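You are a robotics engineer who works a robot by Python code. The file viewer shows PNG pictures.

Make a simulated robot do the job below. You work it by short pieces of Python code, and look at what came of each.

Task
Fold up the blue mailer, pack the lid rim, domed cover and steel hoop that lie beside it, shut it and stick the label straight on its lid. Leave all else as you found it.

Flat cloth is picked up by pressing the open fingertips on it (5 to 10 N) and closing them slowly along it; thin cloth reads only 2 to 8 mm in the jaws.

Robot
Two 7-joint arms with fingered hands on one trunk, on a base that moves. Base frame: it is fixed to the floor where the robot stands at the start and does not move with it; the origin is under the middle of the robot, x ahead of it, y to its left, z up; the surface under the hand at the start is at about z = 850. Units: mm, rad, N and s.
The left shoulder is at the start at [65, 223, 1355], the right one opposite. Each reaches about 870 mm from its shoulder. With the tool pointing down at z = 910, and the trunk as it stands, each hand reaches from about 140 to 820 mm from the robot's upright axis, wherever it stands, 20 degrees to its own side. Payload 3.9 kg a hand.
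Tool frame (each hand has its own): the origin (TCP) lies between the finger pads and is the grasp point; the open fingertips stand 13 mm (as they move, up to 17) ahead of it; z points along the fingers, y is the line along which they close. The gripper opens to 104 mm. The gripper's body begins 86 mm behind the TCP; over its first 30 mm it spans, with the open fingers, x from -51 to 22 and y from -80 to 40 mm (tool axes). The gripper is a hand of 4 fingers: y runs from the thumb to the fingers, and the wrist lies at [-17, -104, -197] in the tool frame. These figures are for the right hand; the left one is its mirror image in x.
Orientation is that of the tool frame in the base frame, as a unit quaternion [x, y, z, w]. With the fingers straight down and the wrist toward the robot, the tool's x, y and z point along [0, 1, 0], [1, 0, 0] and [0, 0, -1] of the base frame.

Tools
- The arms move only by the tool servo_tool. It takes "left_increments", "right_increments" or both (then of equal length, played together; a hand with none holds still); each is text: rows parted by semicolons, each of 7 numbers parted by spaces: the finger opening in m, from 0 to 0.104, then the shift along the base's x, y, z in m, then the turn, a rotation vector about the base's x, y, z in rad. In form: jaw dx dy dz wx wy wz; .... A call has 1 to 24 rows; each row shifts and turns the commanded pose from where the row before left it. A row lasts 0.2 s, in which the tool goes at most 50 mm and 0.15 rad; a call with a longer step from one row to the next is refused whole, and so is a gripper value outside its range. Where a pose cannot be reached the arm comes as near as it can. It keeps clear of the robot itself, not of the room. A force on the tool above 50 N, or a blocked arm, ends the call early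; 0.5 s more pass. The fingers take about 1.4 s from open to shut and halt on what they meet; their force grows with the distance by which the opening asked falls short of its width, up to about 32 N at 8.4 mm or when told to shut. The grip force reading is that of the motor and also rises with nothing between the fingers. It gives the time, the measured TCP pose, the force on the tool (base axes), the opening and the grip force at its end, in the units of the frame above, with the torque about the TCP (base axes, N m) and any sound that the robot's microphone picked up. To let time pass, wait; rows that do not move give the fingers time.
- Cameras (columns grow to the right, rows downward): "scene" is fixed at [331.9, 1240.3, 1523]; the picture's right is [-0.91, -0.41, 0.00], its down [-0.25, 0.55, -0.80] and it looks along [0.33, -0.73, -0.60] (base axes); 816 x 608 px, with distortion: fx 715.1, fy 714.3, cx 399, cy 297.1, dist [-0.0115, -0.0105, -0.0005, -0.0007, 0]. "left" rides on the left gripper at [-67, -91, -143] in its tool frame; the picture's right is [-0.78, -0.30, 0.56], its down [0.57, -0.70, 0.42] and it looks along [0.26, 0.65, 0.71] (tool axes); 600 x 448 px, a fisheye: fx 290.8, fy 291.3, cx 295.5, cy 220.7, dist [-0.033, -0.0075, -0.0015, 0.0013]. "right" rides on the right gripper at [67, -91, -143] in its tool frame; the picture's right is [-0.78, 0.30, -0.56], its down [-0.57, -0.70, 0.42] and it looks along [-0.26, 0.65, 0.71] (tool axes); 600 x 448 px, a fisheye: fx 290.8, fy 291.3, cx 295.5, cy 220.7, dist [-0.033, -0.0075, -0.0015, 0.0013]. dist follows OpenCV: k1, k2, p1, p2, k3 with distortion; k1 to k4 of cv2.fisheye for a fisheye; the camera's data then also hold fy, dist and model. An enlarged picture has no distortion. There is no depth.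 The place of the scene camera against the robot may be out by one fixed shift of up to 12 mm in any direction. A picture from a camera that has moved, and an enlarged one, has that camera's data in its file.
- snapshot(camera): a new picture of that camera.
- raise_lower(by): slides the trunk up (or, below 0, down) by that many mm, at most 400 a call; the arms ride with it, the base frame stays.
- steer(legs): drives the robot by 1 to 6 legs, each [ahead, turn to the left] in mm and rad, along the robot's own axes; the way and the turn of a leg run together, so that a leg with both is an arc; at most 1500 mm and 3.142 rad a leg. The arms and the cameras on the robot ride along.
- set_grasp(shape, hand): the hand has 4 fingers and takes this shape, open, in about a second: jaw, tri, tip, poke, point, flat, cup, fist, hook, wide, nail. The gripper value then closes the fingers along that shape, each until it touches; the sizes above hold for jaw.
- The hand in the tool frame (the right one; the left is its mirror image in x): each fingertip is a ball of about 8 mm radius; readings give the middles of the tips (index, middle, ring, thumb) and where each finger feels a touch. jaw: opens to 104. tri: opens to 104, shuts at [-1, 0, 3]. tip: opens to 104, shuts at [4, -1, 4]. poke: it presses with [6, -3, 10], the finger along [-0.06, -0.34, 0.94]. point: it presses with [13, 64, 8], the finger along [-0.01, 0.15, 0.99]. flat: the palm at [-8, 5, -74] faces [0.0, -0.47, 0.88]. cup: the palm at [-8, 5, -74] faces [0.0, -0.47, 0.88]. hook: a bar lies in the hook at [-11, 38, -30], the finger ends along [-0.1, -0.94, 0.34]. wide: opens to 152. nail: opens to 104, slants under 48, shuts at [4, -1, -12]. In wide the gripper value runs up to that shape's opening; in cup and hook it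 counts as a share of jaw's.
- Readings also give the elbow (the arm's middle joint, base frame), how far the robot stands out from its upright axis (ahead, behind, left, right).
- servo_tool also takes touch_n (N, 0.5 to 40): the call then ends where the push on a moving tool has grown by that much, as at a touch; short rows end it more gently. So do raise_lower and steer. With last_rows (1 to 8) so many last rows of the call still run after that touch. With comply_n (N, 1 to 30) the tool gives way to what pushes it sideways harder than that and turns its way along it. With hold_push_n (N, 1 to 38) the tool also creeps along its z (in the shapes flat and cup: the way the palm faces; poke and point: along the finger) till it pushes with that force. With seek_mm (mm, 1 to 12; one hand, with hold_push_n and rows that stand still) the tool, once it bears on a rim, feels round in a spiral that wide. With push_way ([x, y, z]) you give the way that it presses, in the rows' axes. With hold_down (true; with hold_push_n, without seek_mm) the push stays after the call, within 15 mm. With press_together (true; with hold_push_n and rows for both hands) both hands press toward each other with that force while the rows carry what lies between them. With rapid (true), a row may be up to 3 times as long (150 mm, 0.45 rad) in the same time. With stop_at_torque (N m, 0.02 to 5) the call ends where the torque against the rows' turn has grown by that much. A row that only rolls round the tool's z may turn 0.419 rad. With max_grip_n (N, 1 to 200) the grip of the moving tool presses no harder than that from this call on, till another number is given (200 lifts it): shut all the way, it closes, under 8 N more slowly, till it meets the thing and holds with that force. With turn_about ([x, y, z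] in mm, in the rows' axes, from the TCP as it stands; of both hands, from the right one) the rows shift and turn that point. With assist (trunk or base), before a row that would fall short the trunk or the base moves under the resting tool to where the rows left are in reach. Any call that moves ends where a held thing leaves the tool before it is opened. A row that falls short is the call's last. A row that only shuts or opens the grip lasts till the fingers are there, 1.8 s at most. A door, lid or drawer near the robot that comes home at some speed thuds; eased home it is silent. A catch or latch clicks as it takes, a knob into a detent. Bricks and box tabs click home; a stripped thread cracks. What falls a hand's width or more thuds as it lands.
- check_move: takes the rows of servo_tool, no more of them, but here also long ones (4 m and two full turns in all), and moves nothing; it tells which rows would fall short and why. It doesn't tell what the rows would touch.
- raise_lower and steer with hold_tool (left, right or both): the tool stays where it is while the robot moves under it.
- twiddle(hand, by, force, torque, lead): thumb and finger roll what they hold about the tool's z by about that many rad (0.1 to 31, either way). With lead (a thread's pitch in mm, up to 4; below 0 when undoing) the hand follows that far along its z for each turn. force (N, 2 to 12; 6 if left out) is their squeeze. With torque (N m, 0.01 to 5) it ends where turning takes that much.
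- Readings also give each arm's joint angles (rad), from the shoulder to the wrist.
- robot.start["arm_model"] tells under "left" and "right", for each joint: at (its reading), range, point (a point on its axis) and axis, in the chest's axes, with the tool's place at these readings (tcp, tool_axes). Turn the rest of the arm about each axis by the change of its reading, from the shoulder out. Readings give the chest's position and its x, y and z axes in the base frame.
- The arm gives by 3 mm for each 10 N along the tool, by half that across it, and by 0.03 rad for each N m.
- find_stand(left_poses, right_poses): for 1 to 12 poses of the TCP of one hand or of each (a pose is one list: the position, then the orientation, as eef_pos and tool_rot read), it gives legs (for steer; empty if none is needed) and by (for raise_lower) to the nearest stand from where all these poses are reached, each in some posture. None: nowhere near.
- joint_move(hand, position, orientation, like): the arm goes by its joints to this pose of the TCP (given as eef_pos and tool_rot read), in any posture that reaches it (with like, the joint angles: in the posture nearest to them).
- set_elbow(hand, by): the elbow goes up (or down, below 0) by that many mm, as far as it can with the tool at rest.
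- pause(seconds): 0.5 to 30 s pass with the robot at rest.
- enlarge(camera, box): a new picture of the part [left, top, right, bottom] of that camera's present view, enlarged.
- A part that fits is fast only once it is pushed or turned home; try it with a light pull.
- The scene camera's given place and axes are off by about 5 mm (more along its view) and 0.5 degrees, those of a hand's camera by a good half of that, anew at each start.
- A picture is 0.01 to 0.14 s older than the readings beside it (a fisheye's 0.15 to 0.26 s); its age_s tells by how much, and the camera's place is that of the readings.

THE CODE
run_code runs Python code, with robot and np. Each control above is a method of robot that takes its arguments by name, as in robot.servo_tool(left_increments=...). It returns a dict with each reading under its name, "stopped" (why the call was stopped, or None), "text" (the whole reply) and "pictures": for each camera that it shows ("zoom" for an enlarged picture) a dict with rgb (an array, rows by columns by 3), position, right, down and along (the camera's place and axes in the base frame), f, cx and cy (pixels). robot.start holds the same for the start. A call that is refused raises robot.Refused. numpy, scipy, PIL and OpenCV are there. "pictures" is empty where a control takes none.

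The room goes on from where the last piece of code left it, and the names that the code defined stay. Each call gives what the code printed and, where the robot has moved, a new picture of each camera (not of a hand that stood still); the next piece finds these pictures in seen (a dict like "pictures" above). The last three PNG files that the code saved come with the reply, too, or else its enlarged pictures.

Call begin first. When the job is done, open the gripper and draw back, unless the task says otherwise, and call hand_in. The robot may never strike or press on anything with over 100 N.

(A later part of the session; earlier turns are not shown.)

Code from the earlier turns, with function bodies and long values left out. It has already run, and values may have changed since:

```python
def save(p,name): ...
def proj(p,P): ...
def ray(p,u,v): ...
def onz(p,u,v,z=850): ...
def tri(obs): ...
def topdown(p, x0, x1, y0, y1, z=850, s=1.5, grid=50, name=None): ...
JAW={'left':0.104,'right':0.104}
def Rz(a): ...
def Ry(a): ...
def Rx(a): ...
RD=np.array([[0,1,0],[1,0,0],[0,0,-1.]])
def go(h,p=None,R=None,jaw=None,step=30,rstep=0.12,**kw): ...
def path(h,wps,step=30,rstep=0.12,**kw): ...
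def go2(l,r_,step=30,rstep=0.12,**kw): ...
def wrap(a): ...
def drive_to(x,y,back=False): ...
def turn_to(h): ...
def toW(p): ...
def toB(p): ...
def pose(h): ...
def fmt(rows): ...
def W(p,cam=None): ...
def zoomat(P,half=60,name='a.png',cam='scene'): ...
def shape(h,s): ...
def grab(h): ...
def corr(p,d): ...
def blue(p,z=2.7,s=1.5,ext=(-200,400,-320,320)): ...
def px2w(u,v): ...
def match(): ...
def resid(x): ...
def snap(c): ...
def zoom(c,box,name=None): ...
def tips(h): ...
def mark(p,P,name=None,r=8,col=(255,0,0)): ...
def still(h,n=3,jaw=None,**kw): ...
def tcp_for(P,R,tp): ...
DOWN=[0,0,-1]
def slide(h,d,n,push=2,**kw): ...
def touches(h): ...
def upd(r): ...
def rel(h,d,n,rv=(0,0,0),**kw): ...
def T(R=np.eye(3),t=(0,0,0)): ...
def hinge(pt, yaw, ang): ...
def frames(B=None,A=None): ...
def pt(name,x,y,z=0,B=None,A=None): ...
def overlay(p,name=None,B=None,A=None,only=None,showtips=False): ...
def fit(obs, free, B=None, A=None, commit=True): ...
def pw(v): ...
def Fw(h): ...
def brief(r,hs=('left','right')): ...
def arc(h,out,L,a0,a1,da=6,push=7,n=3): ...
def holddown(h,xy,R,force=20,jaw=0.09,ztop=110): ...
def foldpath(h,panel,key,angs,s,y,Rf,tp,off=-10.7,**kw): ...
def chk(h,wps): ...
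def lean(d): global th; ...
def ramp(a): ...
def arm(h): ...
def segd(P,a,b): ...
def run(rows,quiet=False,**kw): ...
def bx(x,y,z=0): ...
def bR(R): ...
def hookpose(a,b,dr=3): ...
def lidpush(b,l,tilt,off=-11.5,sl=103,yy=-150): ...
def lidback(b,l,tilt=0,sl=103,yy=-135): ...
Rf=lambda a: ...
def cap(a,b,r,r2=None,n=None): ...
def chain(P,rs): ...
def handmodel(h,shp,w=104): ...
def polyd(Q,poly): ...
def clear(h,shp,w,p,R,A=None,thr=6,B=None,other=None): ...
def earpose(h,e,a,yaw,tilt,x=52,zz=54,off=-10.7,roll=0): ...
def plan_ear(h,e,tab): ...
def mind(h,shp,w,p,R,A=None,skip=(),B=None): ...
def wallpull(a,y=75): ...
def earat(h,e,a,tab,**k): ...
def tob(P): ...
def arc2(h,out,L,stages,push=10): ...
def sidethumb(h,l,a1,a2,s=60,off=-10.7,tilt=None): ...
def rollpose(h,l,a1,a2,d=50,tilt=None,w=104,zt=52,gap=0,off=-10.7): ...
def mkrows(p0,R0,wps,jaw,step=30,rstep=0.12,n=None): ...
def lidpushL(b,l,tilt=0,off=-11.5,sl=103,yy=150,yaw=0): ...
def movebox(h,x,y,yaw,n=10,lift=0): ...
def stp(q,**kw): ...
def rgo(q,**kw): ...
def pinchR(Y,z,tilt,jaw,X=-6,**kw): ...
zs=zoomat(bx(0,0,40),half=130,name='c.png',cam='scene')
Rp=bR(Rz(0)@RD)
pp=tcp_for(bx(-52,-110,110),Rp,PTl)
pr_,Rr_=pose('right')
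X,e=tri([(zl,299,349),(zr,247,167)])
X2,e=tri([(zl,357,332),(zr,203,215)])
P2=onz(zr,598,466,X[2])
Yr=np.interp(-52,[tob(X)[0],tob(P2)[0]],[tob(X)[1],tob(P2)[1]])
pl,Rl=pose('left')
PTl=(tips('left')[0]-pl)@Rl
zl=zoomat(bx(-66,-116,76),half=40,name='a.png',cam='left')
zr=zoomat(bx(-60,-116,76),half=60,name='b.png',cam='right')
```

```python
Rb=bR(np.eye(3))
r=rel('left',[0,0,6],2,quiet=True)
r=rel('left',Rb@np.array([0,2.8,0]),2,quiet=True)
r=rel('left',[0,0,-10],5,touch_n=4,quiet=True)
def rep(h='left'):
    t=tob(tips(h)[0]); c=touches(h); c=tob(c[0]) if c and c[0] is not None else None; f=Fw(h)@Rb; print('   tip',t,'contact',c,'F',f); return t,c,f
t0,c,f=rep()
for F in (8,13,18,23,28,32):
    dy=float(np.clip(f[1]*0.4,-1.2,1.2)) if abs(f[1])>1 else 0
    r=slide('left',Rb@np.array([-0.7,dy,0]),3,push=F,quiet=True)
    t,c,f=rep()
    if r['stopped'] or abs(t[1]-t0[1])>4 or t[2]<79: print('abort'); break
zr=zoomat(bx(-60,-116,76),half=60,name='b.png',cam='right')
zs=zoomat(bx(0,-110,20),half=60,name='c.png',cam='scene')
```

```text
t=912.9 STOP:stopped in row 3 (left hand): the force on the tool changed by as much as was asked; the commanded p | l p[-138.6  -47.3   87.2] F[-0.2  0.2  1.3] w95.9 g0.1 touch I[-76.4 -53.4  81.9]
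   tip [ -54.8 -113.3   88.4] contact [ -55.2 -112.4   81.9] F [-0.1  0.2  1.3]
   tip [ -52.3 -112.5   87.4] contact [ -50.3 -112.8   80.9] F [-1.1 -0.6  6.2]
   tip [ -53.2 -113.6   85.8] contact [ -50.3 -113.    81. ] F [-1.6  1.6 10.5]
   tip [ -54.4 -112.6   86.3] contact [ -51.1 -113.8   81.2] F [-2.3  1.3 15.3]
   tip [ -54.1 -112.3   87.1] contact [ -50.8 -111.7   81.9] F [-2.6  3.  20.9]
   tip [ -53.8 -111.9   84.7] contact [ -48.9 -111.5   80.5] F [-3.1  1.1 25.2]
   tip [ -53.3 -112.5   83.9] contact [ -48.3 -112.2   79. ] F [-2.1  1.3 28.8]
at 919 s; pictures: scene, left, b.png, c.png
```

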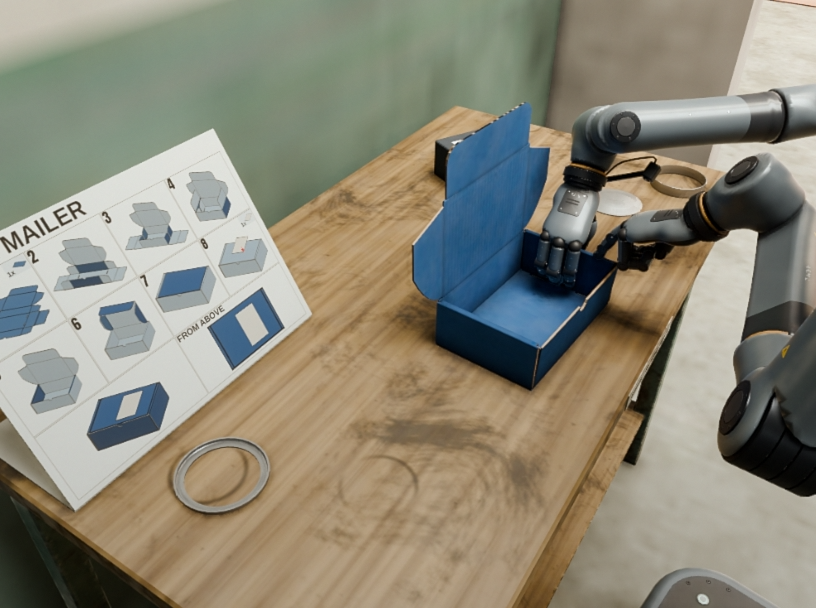

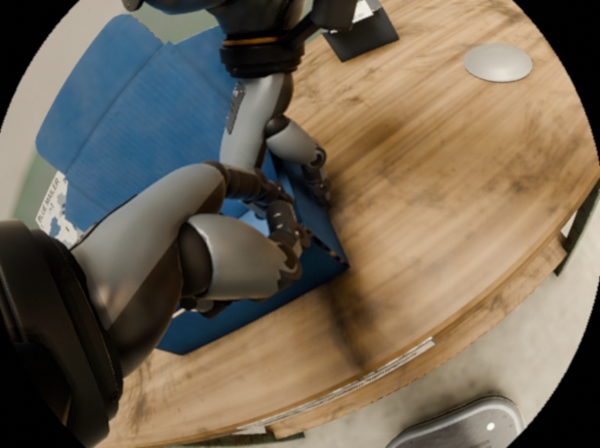

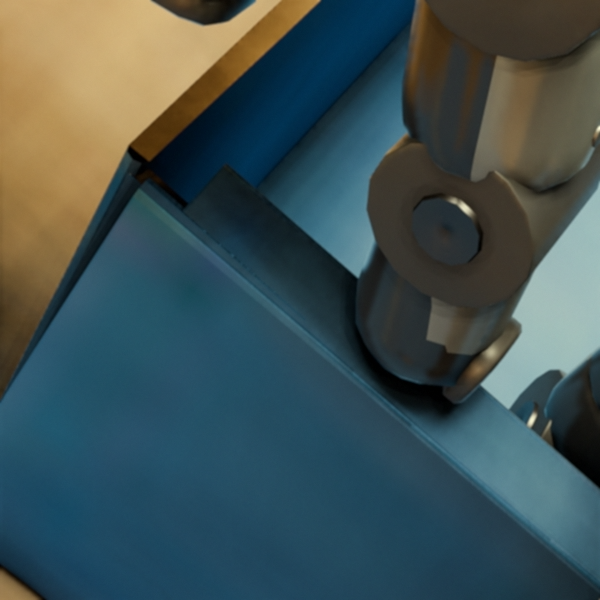

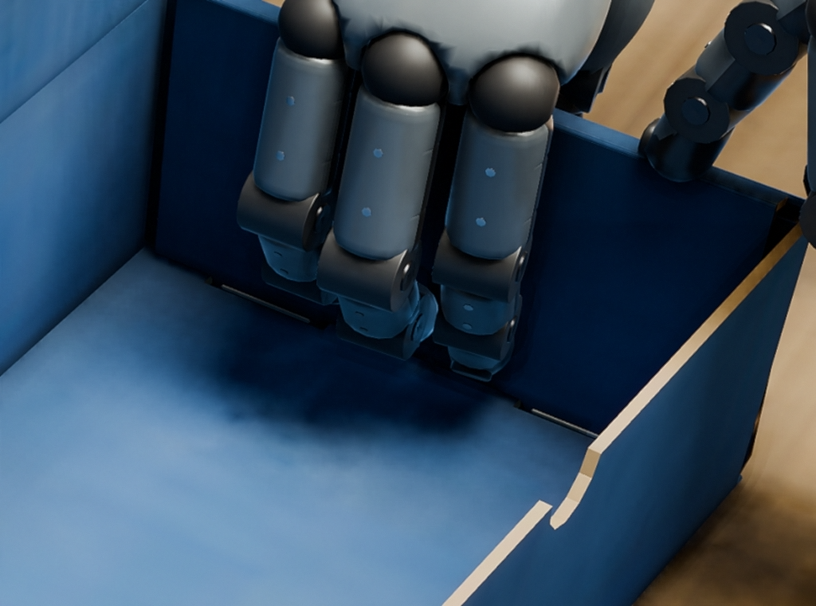

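```python
r=still('left',3,hold_push_n=34,push_way=DOWN,hold_down=True); rep()
r=still('right',4,jaw=0.012); rep()
r=still('right',4,jaw=0.018); rep()
r=still('right',4,jaw=0.028); rep()
zr=zoomat(bx(-60,-116,76),half=60,name='b.png',cam='right')
zs=zoomat(bx(0,-110,20),half=60,name='c.png',cam='scene')
```

```text
t=920.4 | l p[-139.1  -46.    76.9] F[-0.9  1.1 31.3] w0.0 g0.1 touch I[-70.8 -51.7  79. ] | left_hold=34 | heard=click, click, click, click
   tip [ -52.8 -110.9   83.3] contact [ -49.5 -111.3   79. ] F [-2.4  1.  32.6]
t=922.7 | r p[-29.9 -53.   24.4] F[ 0.8 -0.5 -0.5] w11.3 g0.1 touch T[-28.1 -57.   22.8] | left_hold=34
   tip [ -51.7 -112.6   82.7] contact [ -47.  -115.5   78.4] F [ 1.5  0.9 32.6]
t=924.1 | r p[-30.2 -52.6  24.3] F[-0.1  0.  -0.1] w15.7 g0.1 | left_hold=34
   tip [ -51.6 -112.5   82.8] contact [ -47.3 -115.3   78.3] F [ 1.4  0.9 32.8]
t=925.5 | r p[-30.1 -52.8  24.2] F[-0.2  0.   0. ] w25.9 g0.0 | left_hold=34
   tip [ -51.8 -112.3   82.3] contact [ -48.3 -114.7   77.4] F [ 1.8  0.3 33.5]
at 926 s; pictures: scene, right, b.png, c.png
```

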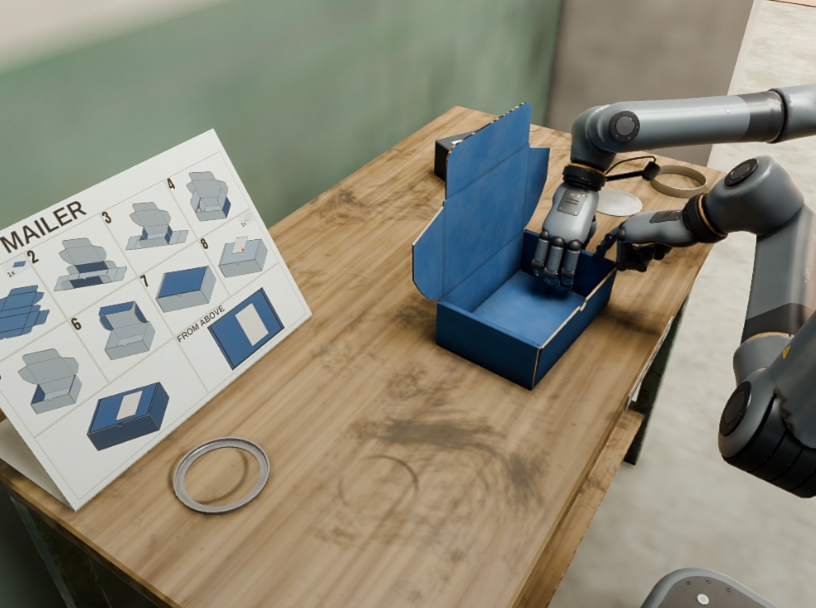

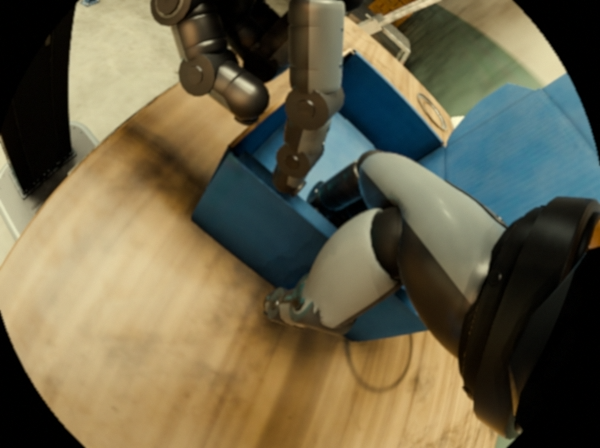

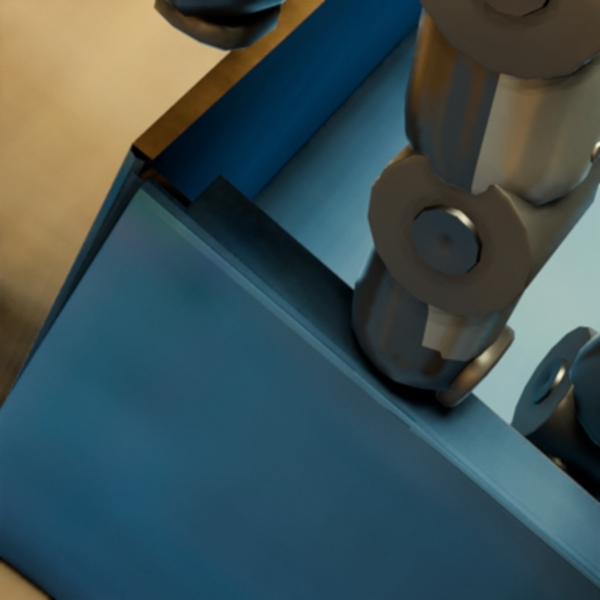

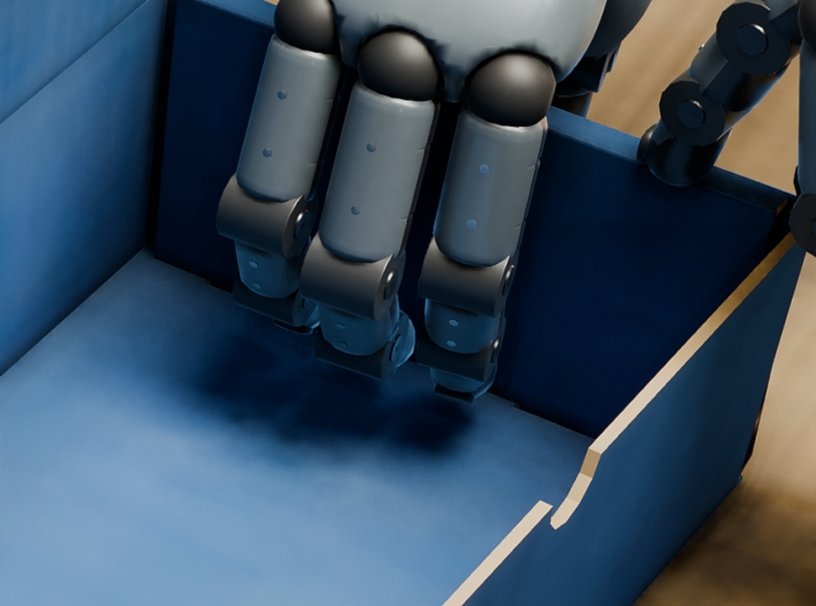

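```python
def run(rows,quiet=False,**kw):
    n=max(len(v) for v in rows.values()); r=None
    for h in rows:
        rows[h]=list(rows[h])+[[rows[h][-1][0],0,0,0,0,0,0]]*(n-len(rows[h]))
    for i in range(0,n,24):
        a={h+'_increments':fmt(rows[h][i:i+24]) for h in rows}
        r=upd(robot.servo_tool(**a,**kw))
        for h in rows: JAW[h]=rows[h][i:i+24][-1][0]
        odd=[k for k in r if 'reach' in k or 'short' in k or 'sound' in k or 'near' in k or 'clear' in k or 'heard' in k]
        if not quiet or r['stopped'] or odd: brief(r,tuple(rows))
        if r['stopped']: break
    return r
for F in (24,14,5):
    r=slide('left',Rb@np.array([0.7,0,0]),3,push=F,quiet=True); rep()
r=rel('left',[0,0,40],4)
r=go('left',bx(-150,150,170),bR(Rz(-30)@RD))
p0,R0=pose('right'); r=go('right',p0+[0,0,95],R0,jaw=0.03)
zs=zoomat(bx(0,-110,20),half=60,name='a.png',cam='scene')
z=zoomat(bx(0,113,3),half=60,name='b.png',cam='right')
```

```text
tip [ -52.  -110.1   83.3] contact [ -48.3 -115.    77.8] F [ 6.3  0.4 26.7]
   tip [ -59.3 -109.7   83.3] contact [ -53.2 -114.6   76.8] F [ 3.9  1.4 22.1]
   tip [ -61.8 -108.6   84. ] contact [ -56.1 -113.6   77.6] F [ 1.8 -0.3 10.1]
t=930.0 | l p[-140.7  -43.9  120.1] F[-0.3  0.1 -0.1] w96.0 g0.1
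t=932.6 | l p[-177.8  106.6  150.4] F[ 0.  -0.1  0.1] w96.0 g0.2 | left hand out of reach, approached as far as the arm can=row 6 (row 6: the arm would meet the robot's body; short by 9.0 mm and 0.017 rad)
t=934.6 | r p[-30.2 -54.5 120.7] F[ 0.5  0.3 -0.5] w27.7 g0.0
at 935 s; pictures: scene, right, left, a.png, b.png
```

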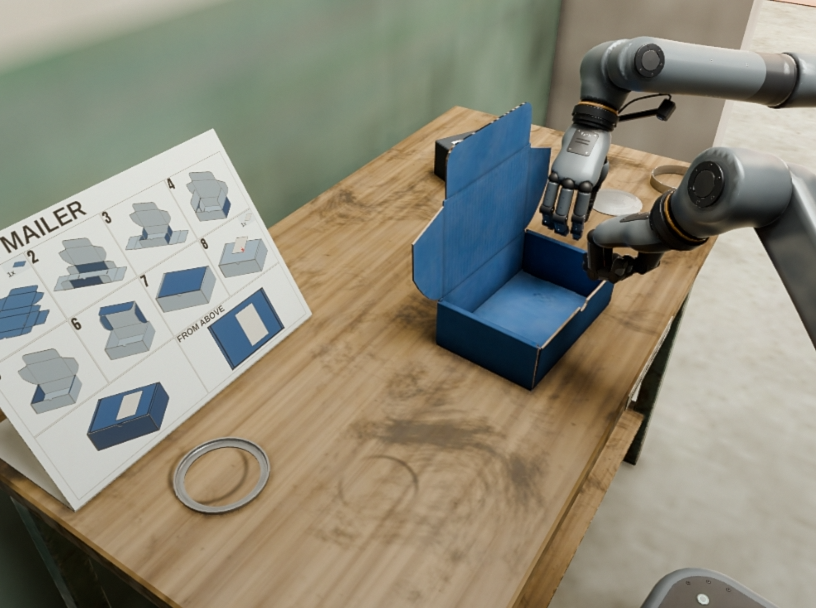

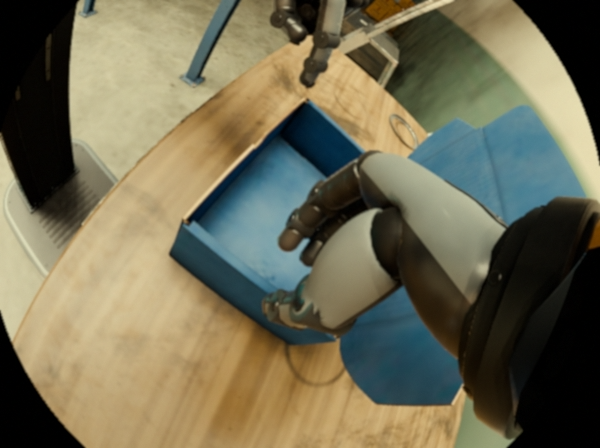

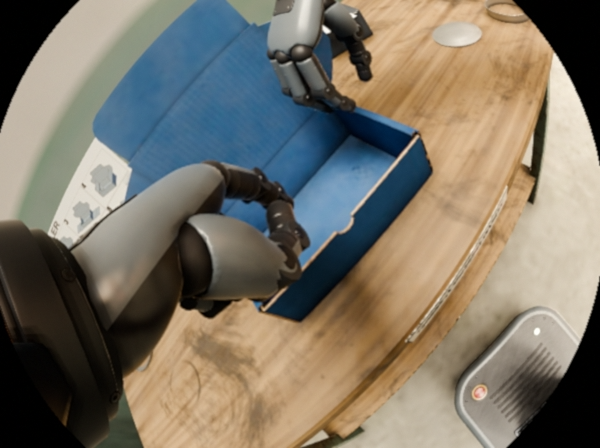

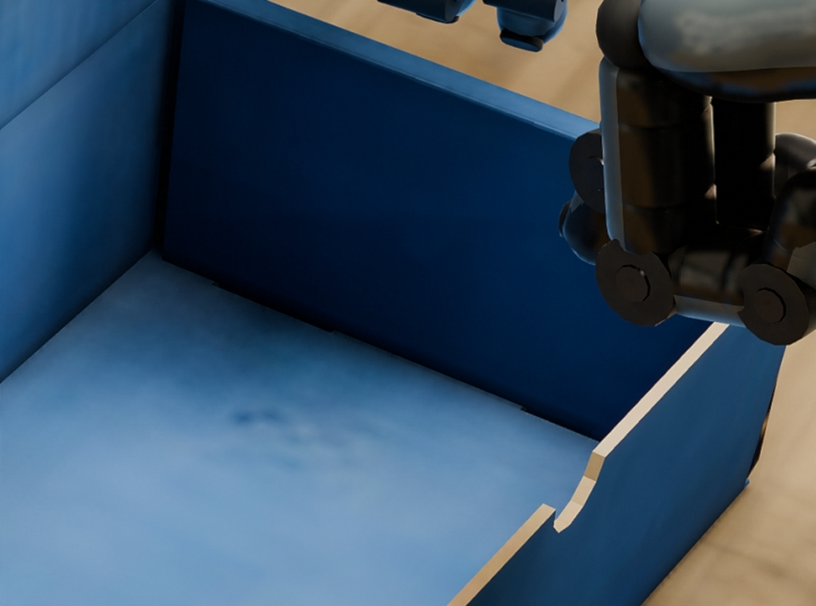

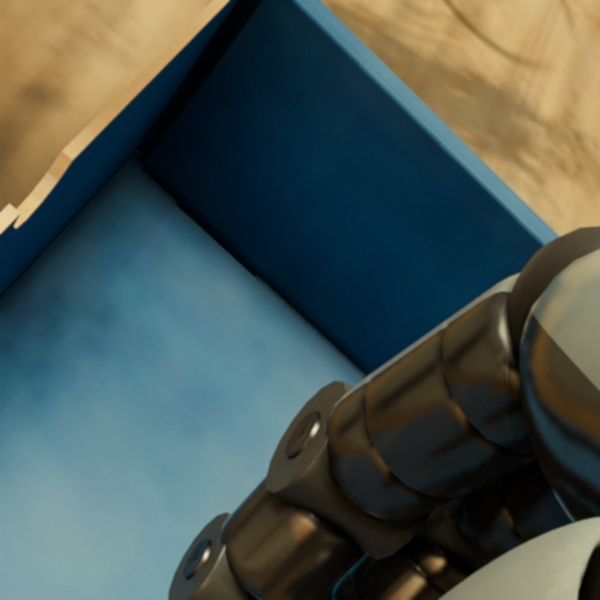

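```python
zs=zoomat(bx(0,60,40),half=130,name='a.png',cam='scene')
r=go('right',bx(-20,-200,150),bR(Rz(60)@RD),quiet=True)
Rp=bR(Rz(-8)@RD); pp=tcp_for(bx(-20,114,110),Rp,PTl)
r=go('left',pp,Rp)
zr=zoomat(bx(-60,116,76),half=35,name='b.png',cam='right')
zl=zoomat(bx(-60,116,76),half=60,name='c.png',cam='left')
```

```text
t=937.8 | l p[-131.5  193.5  108.5] F[-0.3  0.9 -0.4] w96.0 g0.0
at 938 s; pictures: scene, right, left, a.png, b.png, c.png
```

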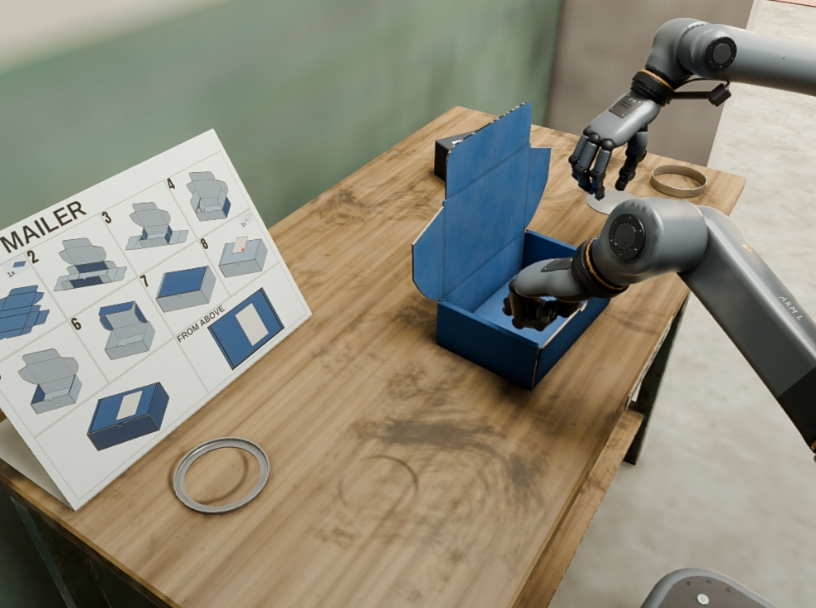

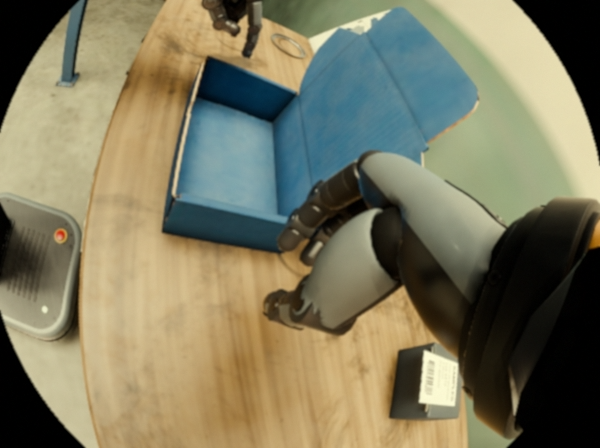

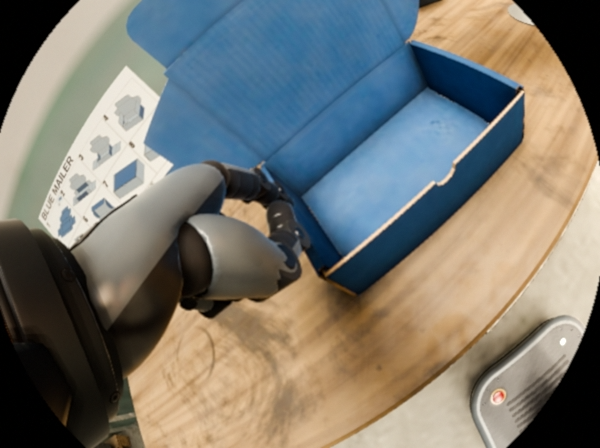

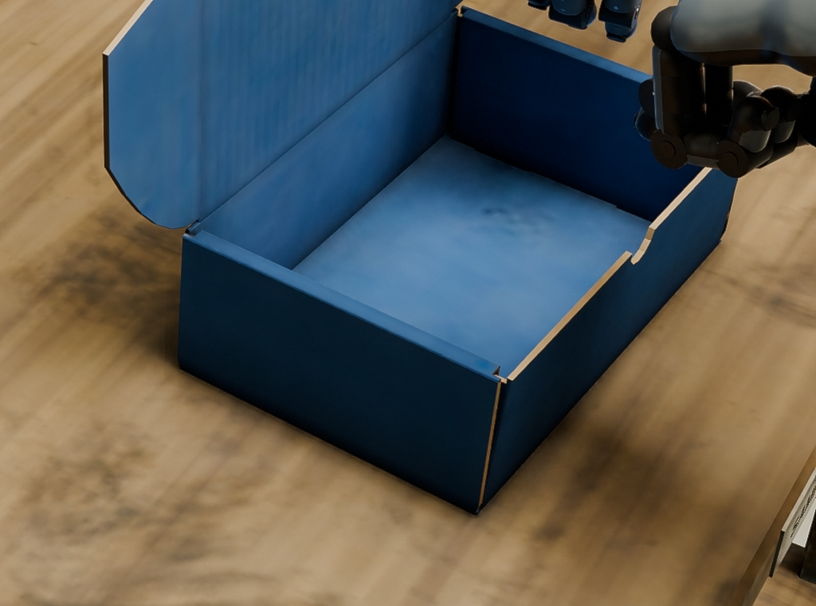

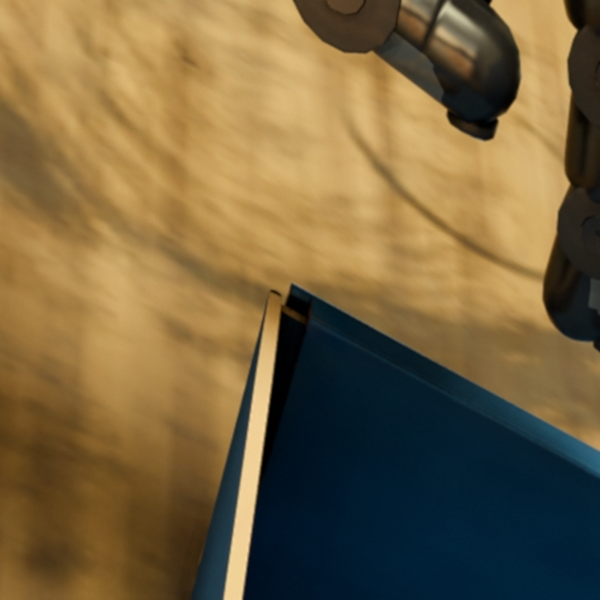

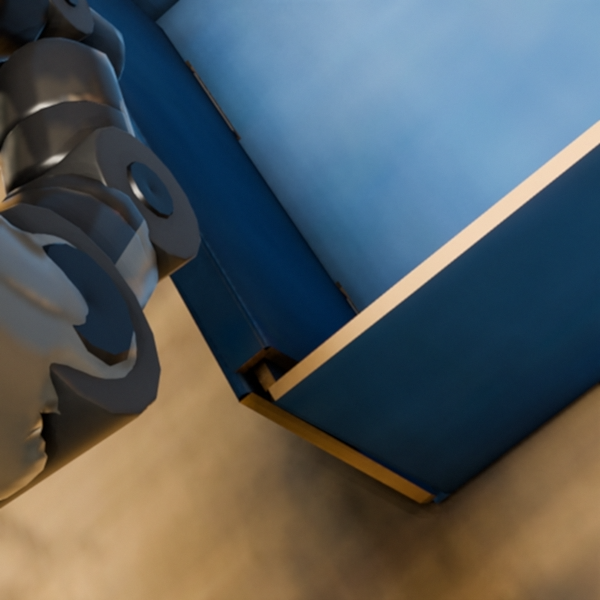

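```python
fit([(zs,(477,514),'base',(-77,121,-2.7)),(zs,(178,367),'base',(77,121,-2.7)),(zl,(438,503),'base',(-77,121,-2.7)),(zs,(726,238),'base',(-77,-121,-2.7))],['x','y','yaw'])
Rb=bR(np.eye(3))
X,e=tri([(zl,269,346),(zr,309,318)]); print('ridge',tob(X),e)
X2,e=tri([(zl,238,370),(zr,312,297)]); print('outer',tob(X2),e)
Yc=(tob(X)[1]*0.6+tob(X2)[1]*0.4); print(Yc)
Rp=bR(Rz(0)@RD)
r=go('left',tcp_for(bx(-20,Yc,93),Rp,PTl),Rp,step=10)
r=go('left',tcp_for(bx(-20,Yc,78),Rp,PTl),Rp,step=2,touch_n=3)
t0,c,f=rep()
```

```text
{'x': np.float64(-34.5), 'y': np.float64(65.2), 'yaw': np.float64(2.9)} res [3.1 0.8 5.4 3.7]
ridge [-71.6 119.1  73.8] [0.720199602132206, 0.7201996021322222]
outer [-71.8 125.3  74.4] [0.5889096471019104, 0.5889096471019155]
121.60384099016915
t=939.2 | l p[-122.8  193.    94. ] F[0.8 0.1 0.1] w96.0 g0.0
t=941.5 STOP:stopped in row 8 (left hand): the force on the tool changed by as much as was asked; the commanded p | l p[-125.7  197.1   83.5] F[0.3 0.4 1.3] w0.1 g0.1 touch I[-62.5 185.3  78.1]
   tip [-21.1 122.5  84.2] contact [-21.7 121.4  78.1] F [0.3 0.4 1.3]
at 942 s; pictures: scene, left
```

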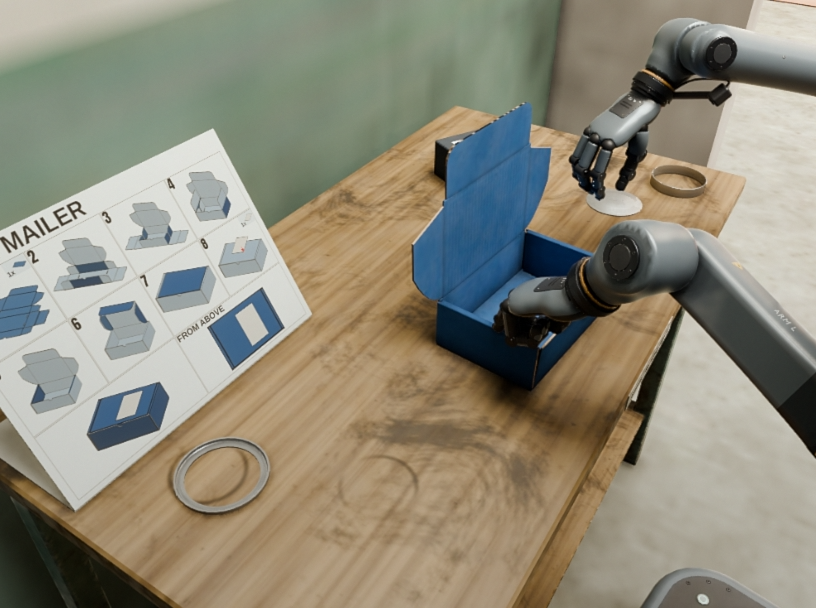

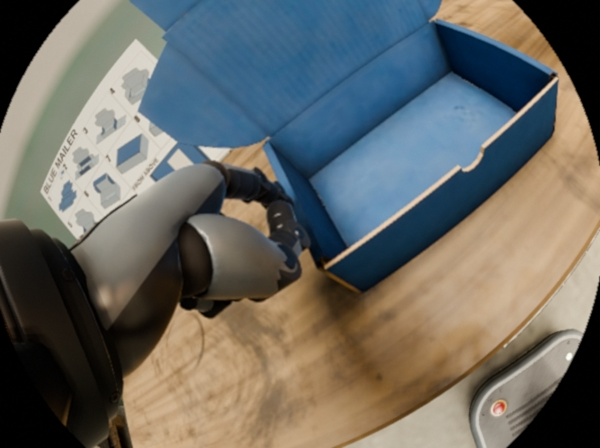

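```python
r=upd(robot.pause(seconds=0.5))
zr=zoomat(tips('left')[0]-[15,0,8],half=25,name='b.png',cam='right')
zl=zoomat(bx(-66,118,76),half=45,name='c.png',cam='left')
zs=zoomat(tips('left')[0]-[0,0,8],half=45,name='a.png',cam='scene')
```

```text
at 942 s; pictures: scene, b.png, c.png, a.png
```

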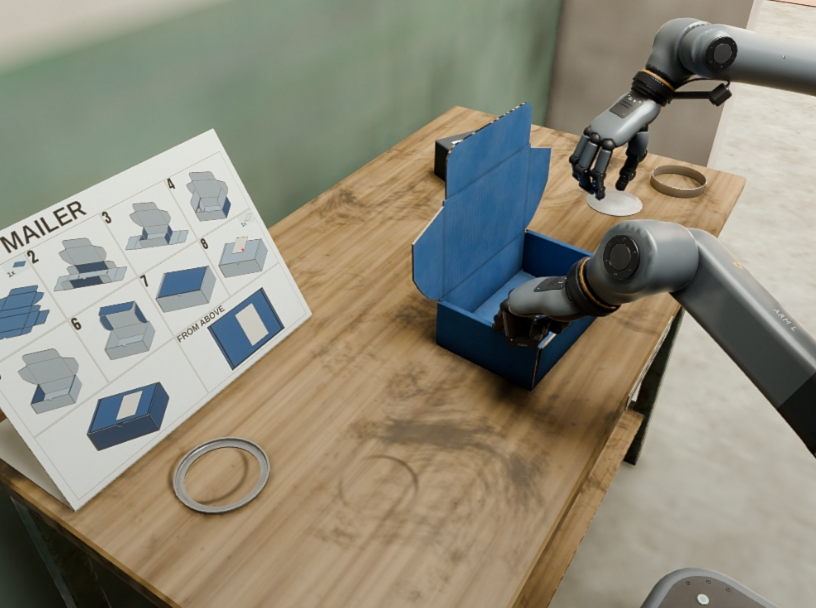

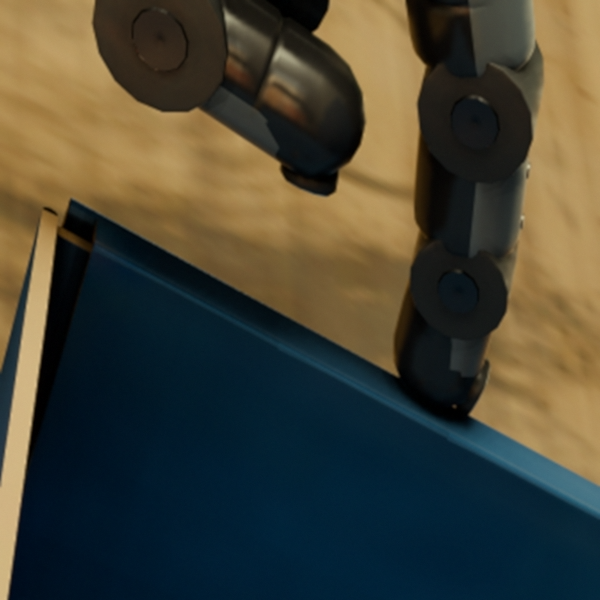

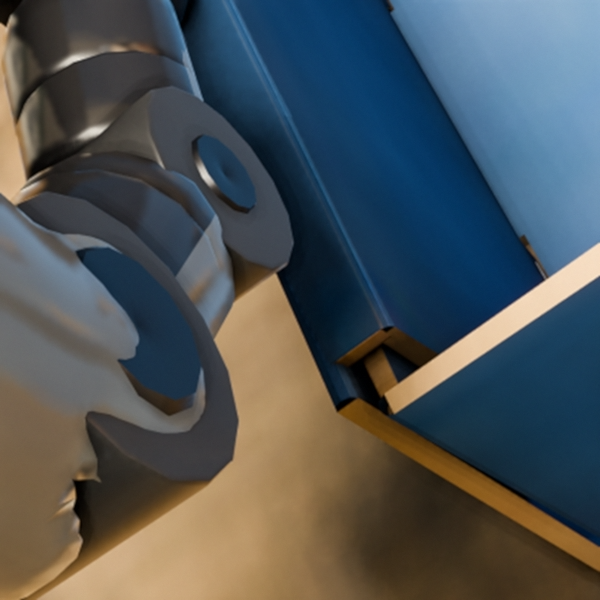

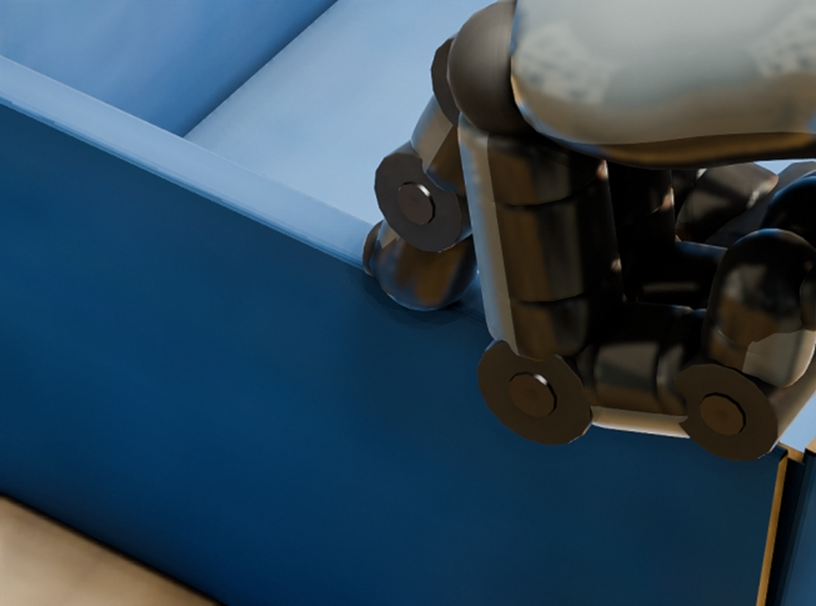

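```python
X,e=tri([(zl,386,327),(zr,93,247)]); print('ridge',tob(X),e)
X2,e=tri([(zl,335,361),(zr,97,221)]); print('outer',tob(X2),e)
P2=onz(zr,598,515,X[2]); print(tob(P2))
Yc=np.interp(-20,[tob(X)[0],tob(P2)[0]],[tob(X)[1],tob(P2)[1]])+2.0; print(Yc)
r=rel('left',[0,0,8],2,quiet=True)
r=go('left',tcp_for(bx(-20,Yc,92),Rp,PTl),Rp,step=5,quiet=True)
r=go('left',tcp_for(bx(-20,Yc,78),Rp,PTl),Rp,step=2,touch_n=3)
t0,c,f=rep()
zs=zoomat(tips('left')[0]-[0,0,8],half=45,name='a.png',cam='scene')
```

```text
ridge [-73.1 111.5  75.7] [1.4147047867198297, 1.4147047867198153]
outer [-73.2 117.7  76.1] [1.491338847558245, 1.4913388475582152]
[ 15.9 115.1  75.7]
115.62362008158863
t=945.5 STOP:stopped in row 7 (left hand): the force on the tool changed by as much as was asked; the commanded p | l p[-124.2  187.2   83.9] F[-0.1 -0.3  1.5] w0.0 g0.2 touch I[-61.1 178.2  78. ]
   tip [-20.5 113.1  83.5] contact [-20.7 114.3  78. ] F [-0.1 -0.3  1.5]
at 945 s; pictures: scene, left, a.png
```

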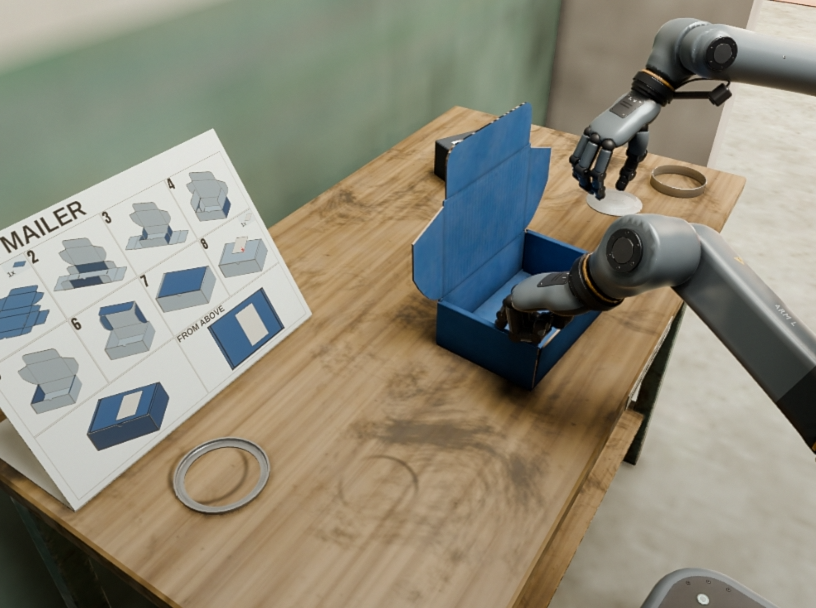

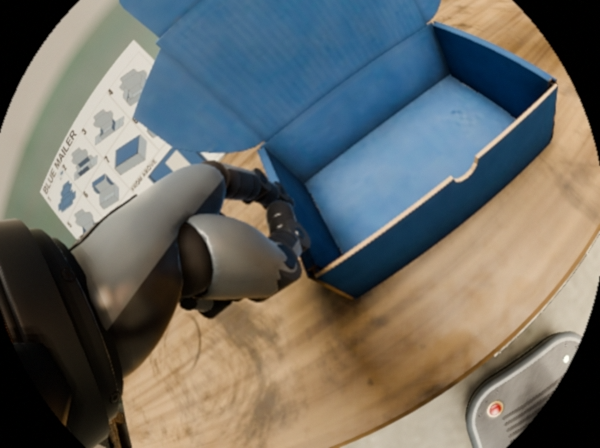

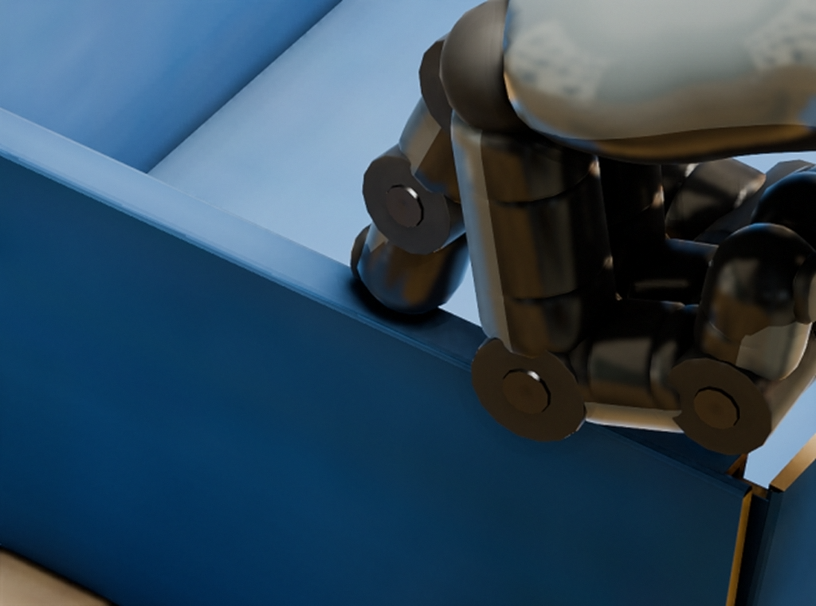

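```python
r=rel('left',[0,0,5],2,quiet=True)
r=rel('left',Rb@np.array([0,2.5,0]),2,quiet=True)
r=rel('left',[0,0,-10],5,touch_n=3,quiet=True)
t0,c,f=rep()
for F in (8,14,20,26,32):
    dy=float(np.clip(f[1]*0.4,-1.2,1.2)) if abs(f[1])>1 else 0
    r=slide('left',Rb@np.array([-0.7,dy,0]),3,push=F,quiet=True)
    t,c,f=rep()
    if r['stopped'] or abs(t[1]-t0[1])>4 or t[2]<79: print('abort'); break
r=still('left',3,hold_push_n=F,push_way=DOWN); rep()
for i in range(4):
    r=rel('left',Rb@np.array([1,0,4]),2,quiet=True); rep()
r=rel('left',[0,0,50],4)
r=upd(robot.pause(seconds=0.5))
z=zoomat(bx(0,113,3),half=40,name='b.png',cam='right')
z=zoomat(bx(0,-113,3),half=50,name='c.png',cam='left')
```

```text
t=948.3 STOP:stopped in row 5 (left hand): the force on the tool changed by as much as was asked; the commanded p | l p[-123.4  193.    83.3] F[ 0.  -0.1  1.2] w95.7 g0.0 touch I[-60.3 183.7  78. ]
   tip [-19.6 119.4  83.7] contact [-19.6 119.6  78. ] F [ 0.  -0.1  1.2]
   tip [-19.4 115.3  83.1] contact [-17.9 116.4  76.5] F [0.3 0.5 6.2]
abort
t=950.1 | l p[-125.   189.9   80.7] F[-0.6  0.8  6.8] w0.0 g0.1 touch I[-58.3 179.   77.2]
   tip [-19.8 116.1  81.6] contact [-17.9 114.9  77.2] F [-1.1 -0.2  7.8]
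   tip [-20.8 117.9  84.9] contact [-17.8 118.4  78.8] F [0.5 0.1 4.3]
   tip [-22.2 118.   84.9] contact [-22.7 117.5  77.6] F [-0.  -0.7 -0.2]
   tip [-19.3 117.4  89.3] contact None F [-0.1  0.4  0.8]
   tip [-18.2 117.8  92.4] contact None F [0.7 0.7 0.2]
t=954.5 | l p[-121.5  191.8  144.5] F[-0.5 -0.1  0.8] w95.9 g0.1
at 955 s; pictures: scene, left, b.png, c.png
```

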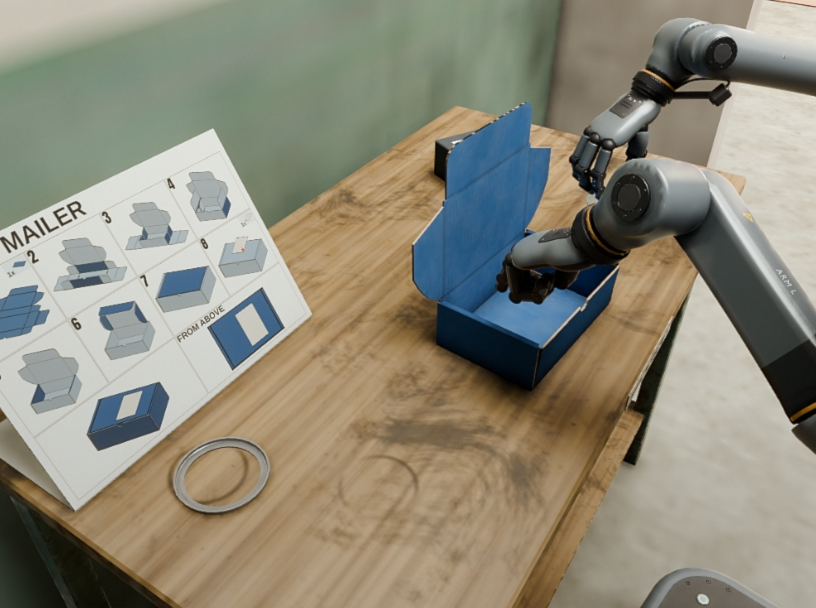

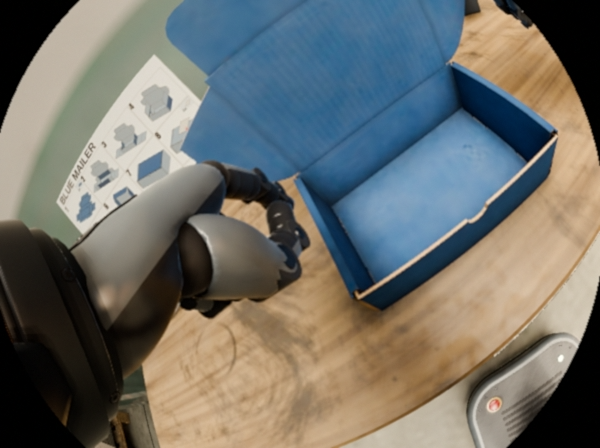

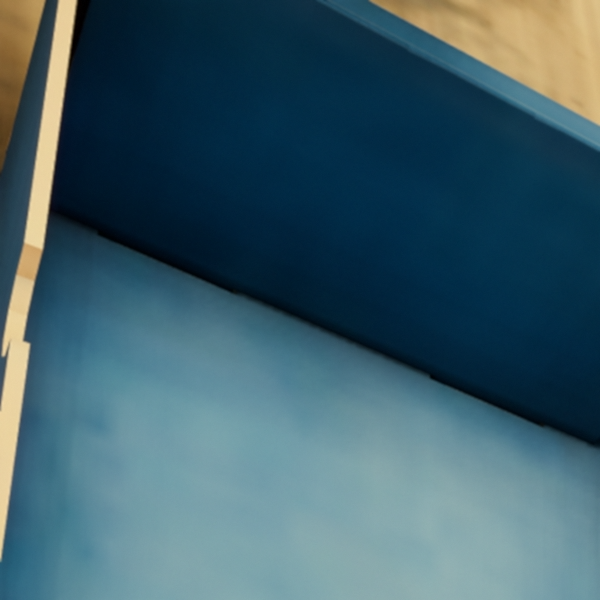

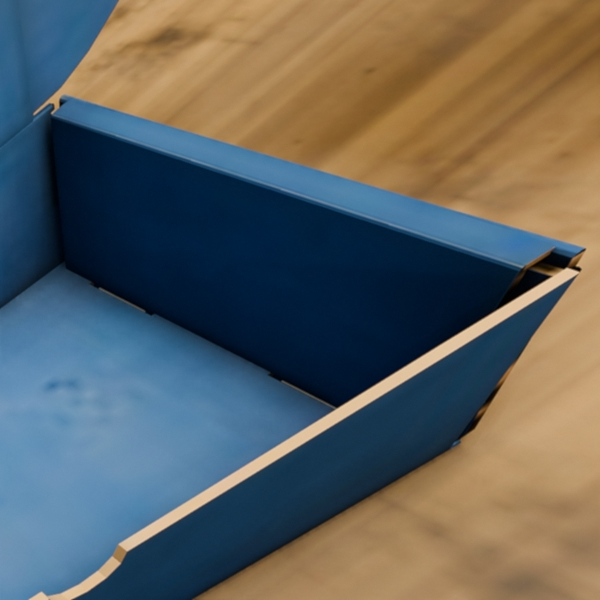

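```python
PTl=np.array([-13,63.5,0.])
r=go('left',tcp_for(bx(-20,115.5,92),Rp,PTl),Rp,step=15,quiet=True)
r=go('left',tcp_for(bx(-20,115.5,78),Rp,PTl),Rp,step=2,touch_n=3)
t0,c,f=rep()
for F in (8,14,20,26,32):
    dy=float(np.clip(f[1]*0.3,-1.,1.)) if abs(f[1])>1.2 else 0
    r=slide('left',Rb@np.array([-0.7,dy,0]),3,push=F,quiet=True)
    t,c,f=rep()
    if r['stopped'] or abs(t[1]-115.5)>5.5 or t[2]<78: print('abort'); break
r=still('left',3,hold_push_n=F,push_way=DOWN); rep()
z=zoomat(bx(0,113,3),half=40,name='b.png',cam='right')
for i in range(5):
    r=rel('left',Rb@np.array([1,0,4]),2,quiet=True); rep()
r=rel('left',[0,0,50],4)
z=zoomat(bx(0,113,3),half=40,name='c.png',cam='right')
```

```text
t=958.1 STOP:stopped in row 7 (left hand): the force on the tool changed by as much as was asked; the commanded p | l p[-124.6  189.2   82.4] F[-1.3  1.2  2.1] w95.9 g0.1 touch I[-60.8 179.   76.5]
   tip [-20.5 116.   83.1] contact [-20.3 115.1  76.5] F [-1.2  1.2  2.1]
   tip [-19.4 115.8  83.7] contact [-17.  115.1  78.6] F [-1.6  0.4  7.1]
   tip [-21.3 115.3  83.6] contact [-18.9 115.8  77.9] F [-3.  -0.5 10.1]
   tip [-19.2 114.4  85.3] contact [-15.4 114.2  79.7] F [-3.  -0.4 17.4]
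   tip [-19.8 115.5  84.5] contact [-15.9 115.   78.9] F [-5.8 -0.6 24.3]
   tip [-19.8 114.9  83. ] contact [-14.8 116.1  77.6] F [-4.9  0.8 29.2]
t=963.7 | l p[-124.4  187.9   75.8] F[-5.8  0.1 30.5] w0.0 g0.2 touch I[-55.9 179.3  78.4]
   tip [-19.1 114.7  83. ] contact [-15.5 115.1  78.4] F [-3.6 -0.3 30.6]
   tip [-20.1 113.3  83.6] contact [-16.4 114.9  78.8] F [-2.5 -0.5 29.2]
   tip [-19.6 115.3  82.6] contact [-14.8 116.   77.5] F [-1.2 -1.1 23.4]
   tip [-18.8 115.5  84. ] contact [-14.2 116.9  79. ] F [-0.3 -0.5 19.8]
   tip [-19.2 116.3  84.4] contact [-13.3 114.8  78.7] F [ 1.3 -0.9 14. ]
   tip [-19.3 117.1  83.5] contact [-15.1 116.5  77.9] F [ 1.7 -1.7 11.4]
t=969.1 | l p[-123.4  190.6  125.1] F[ 0.5 -0.8 -0.3] w0.0 g0.0
at 969 s; pictures: scene, left, b.png, c.png
```

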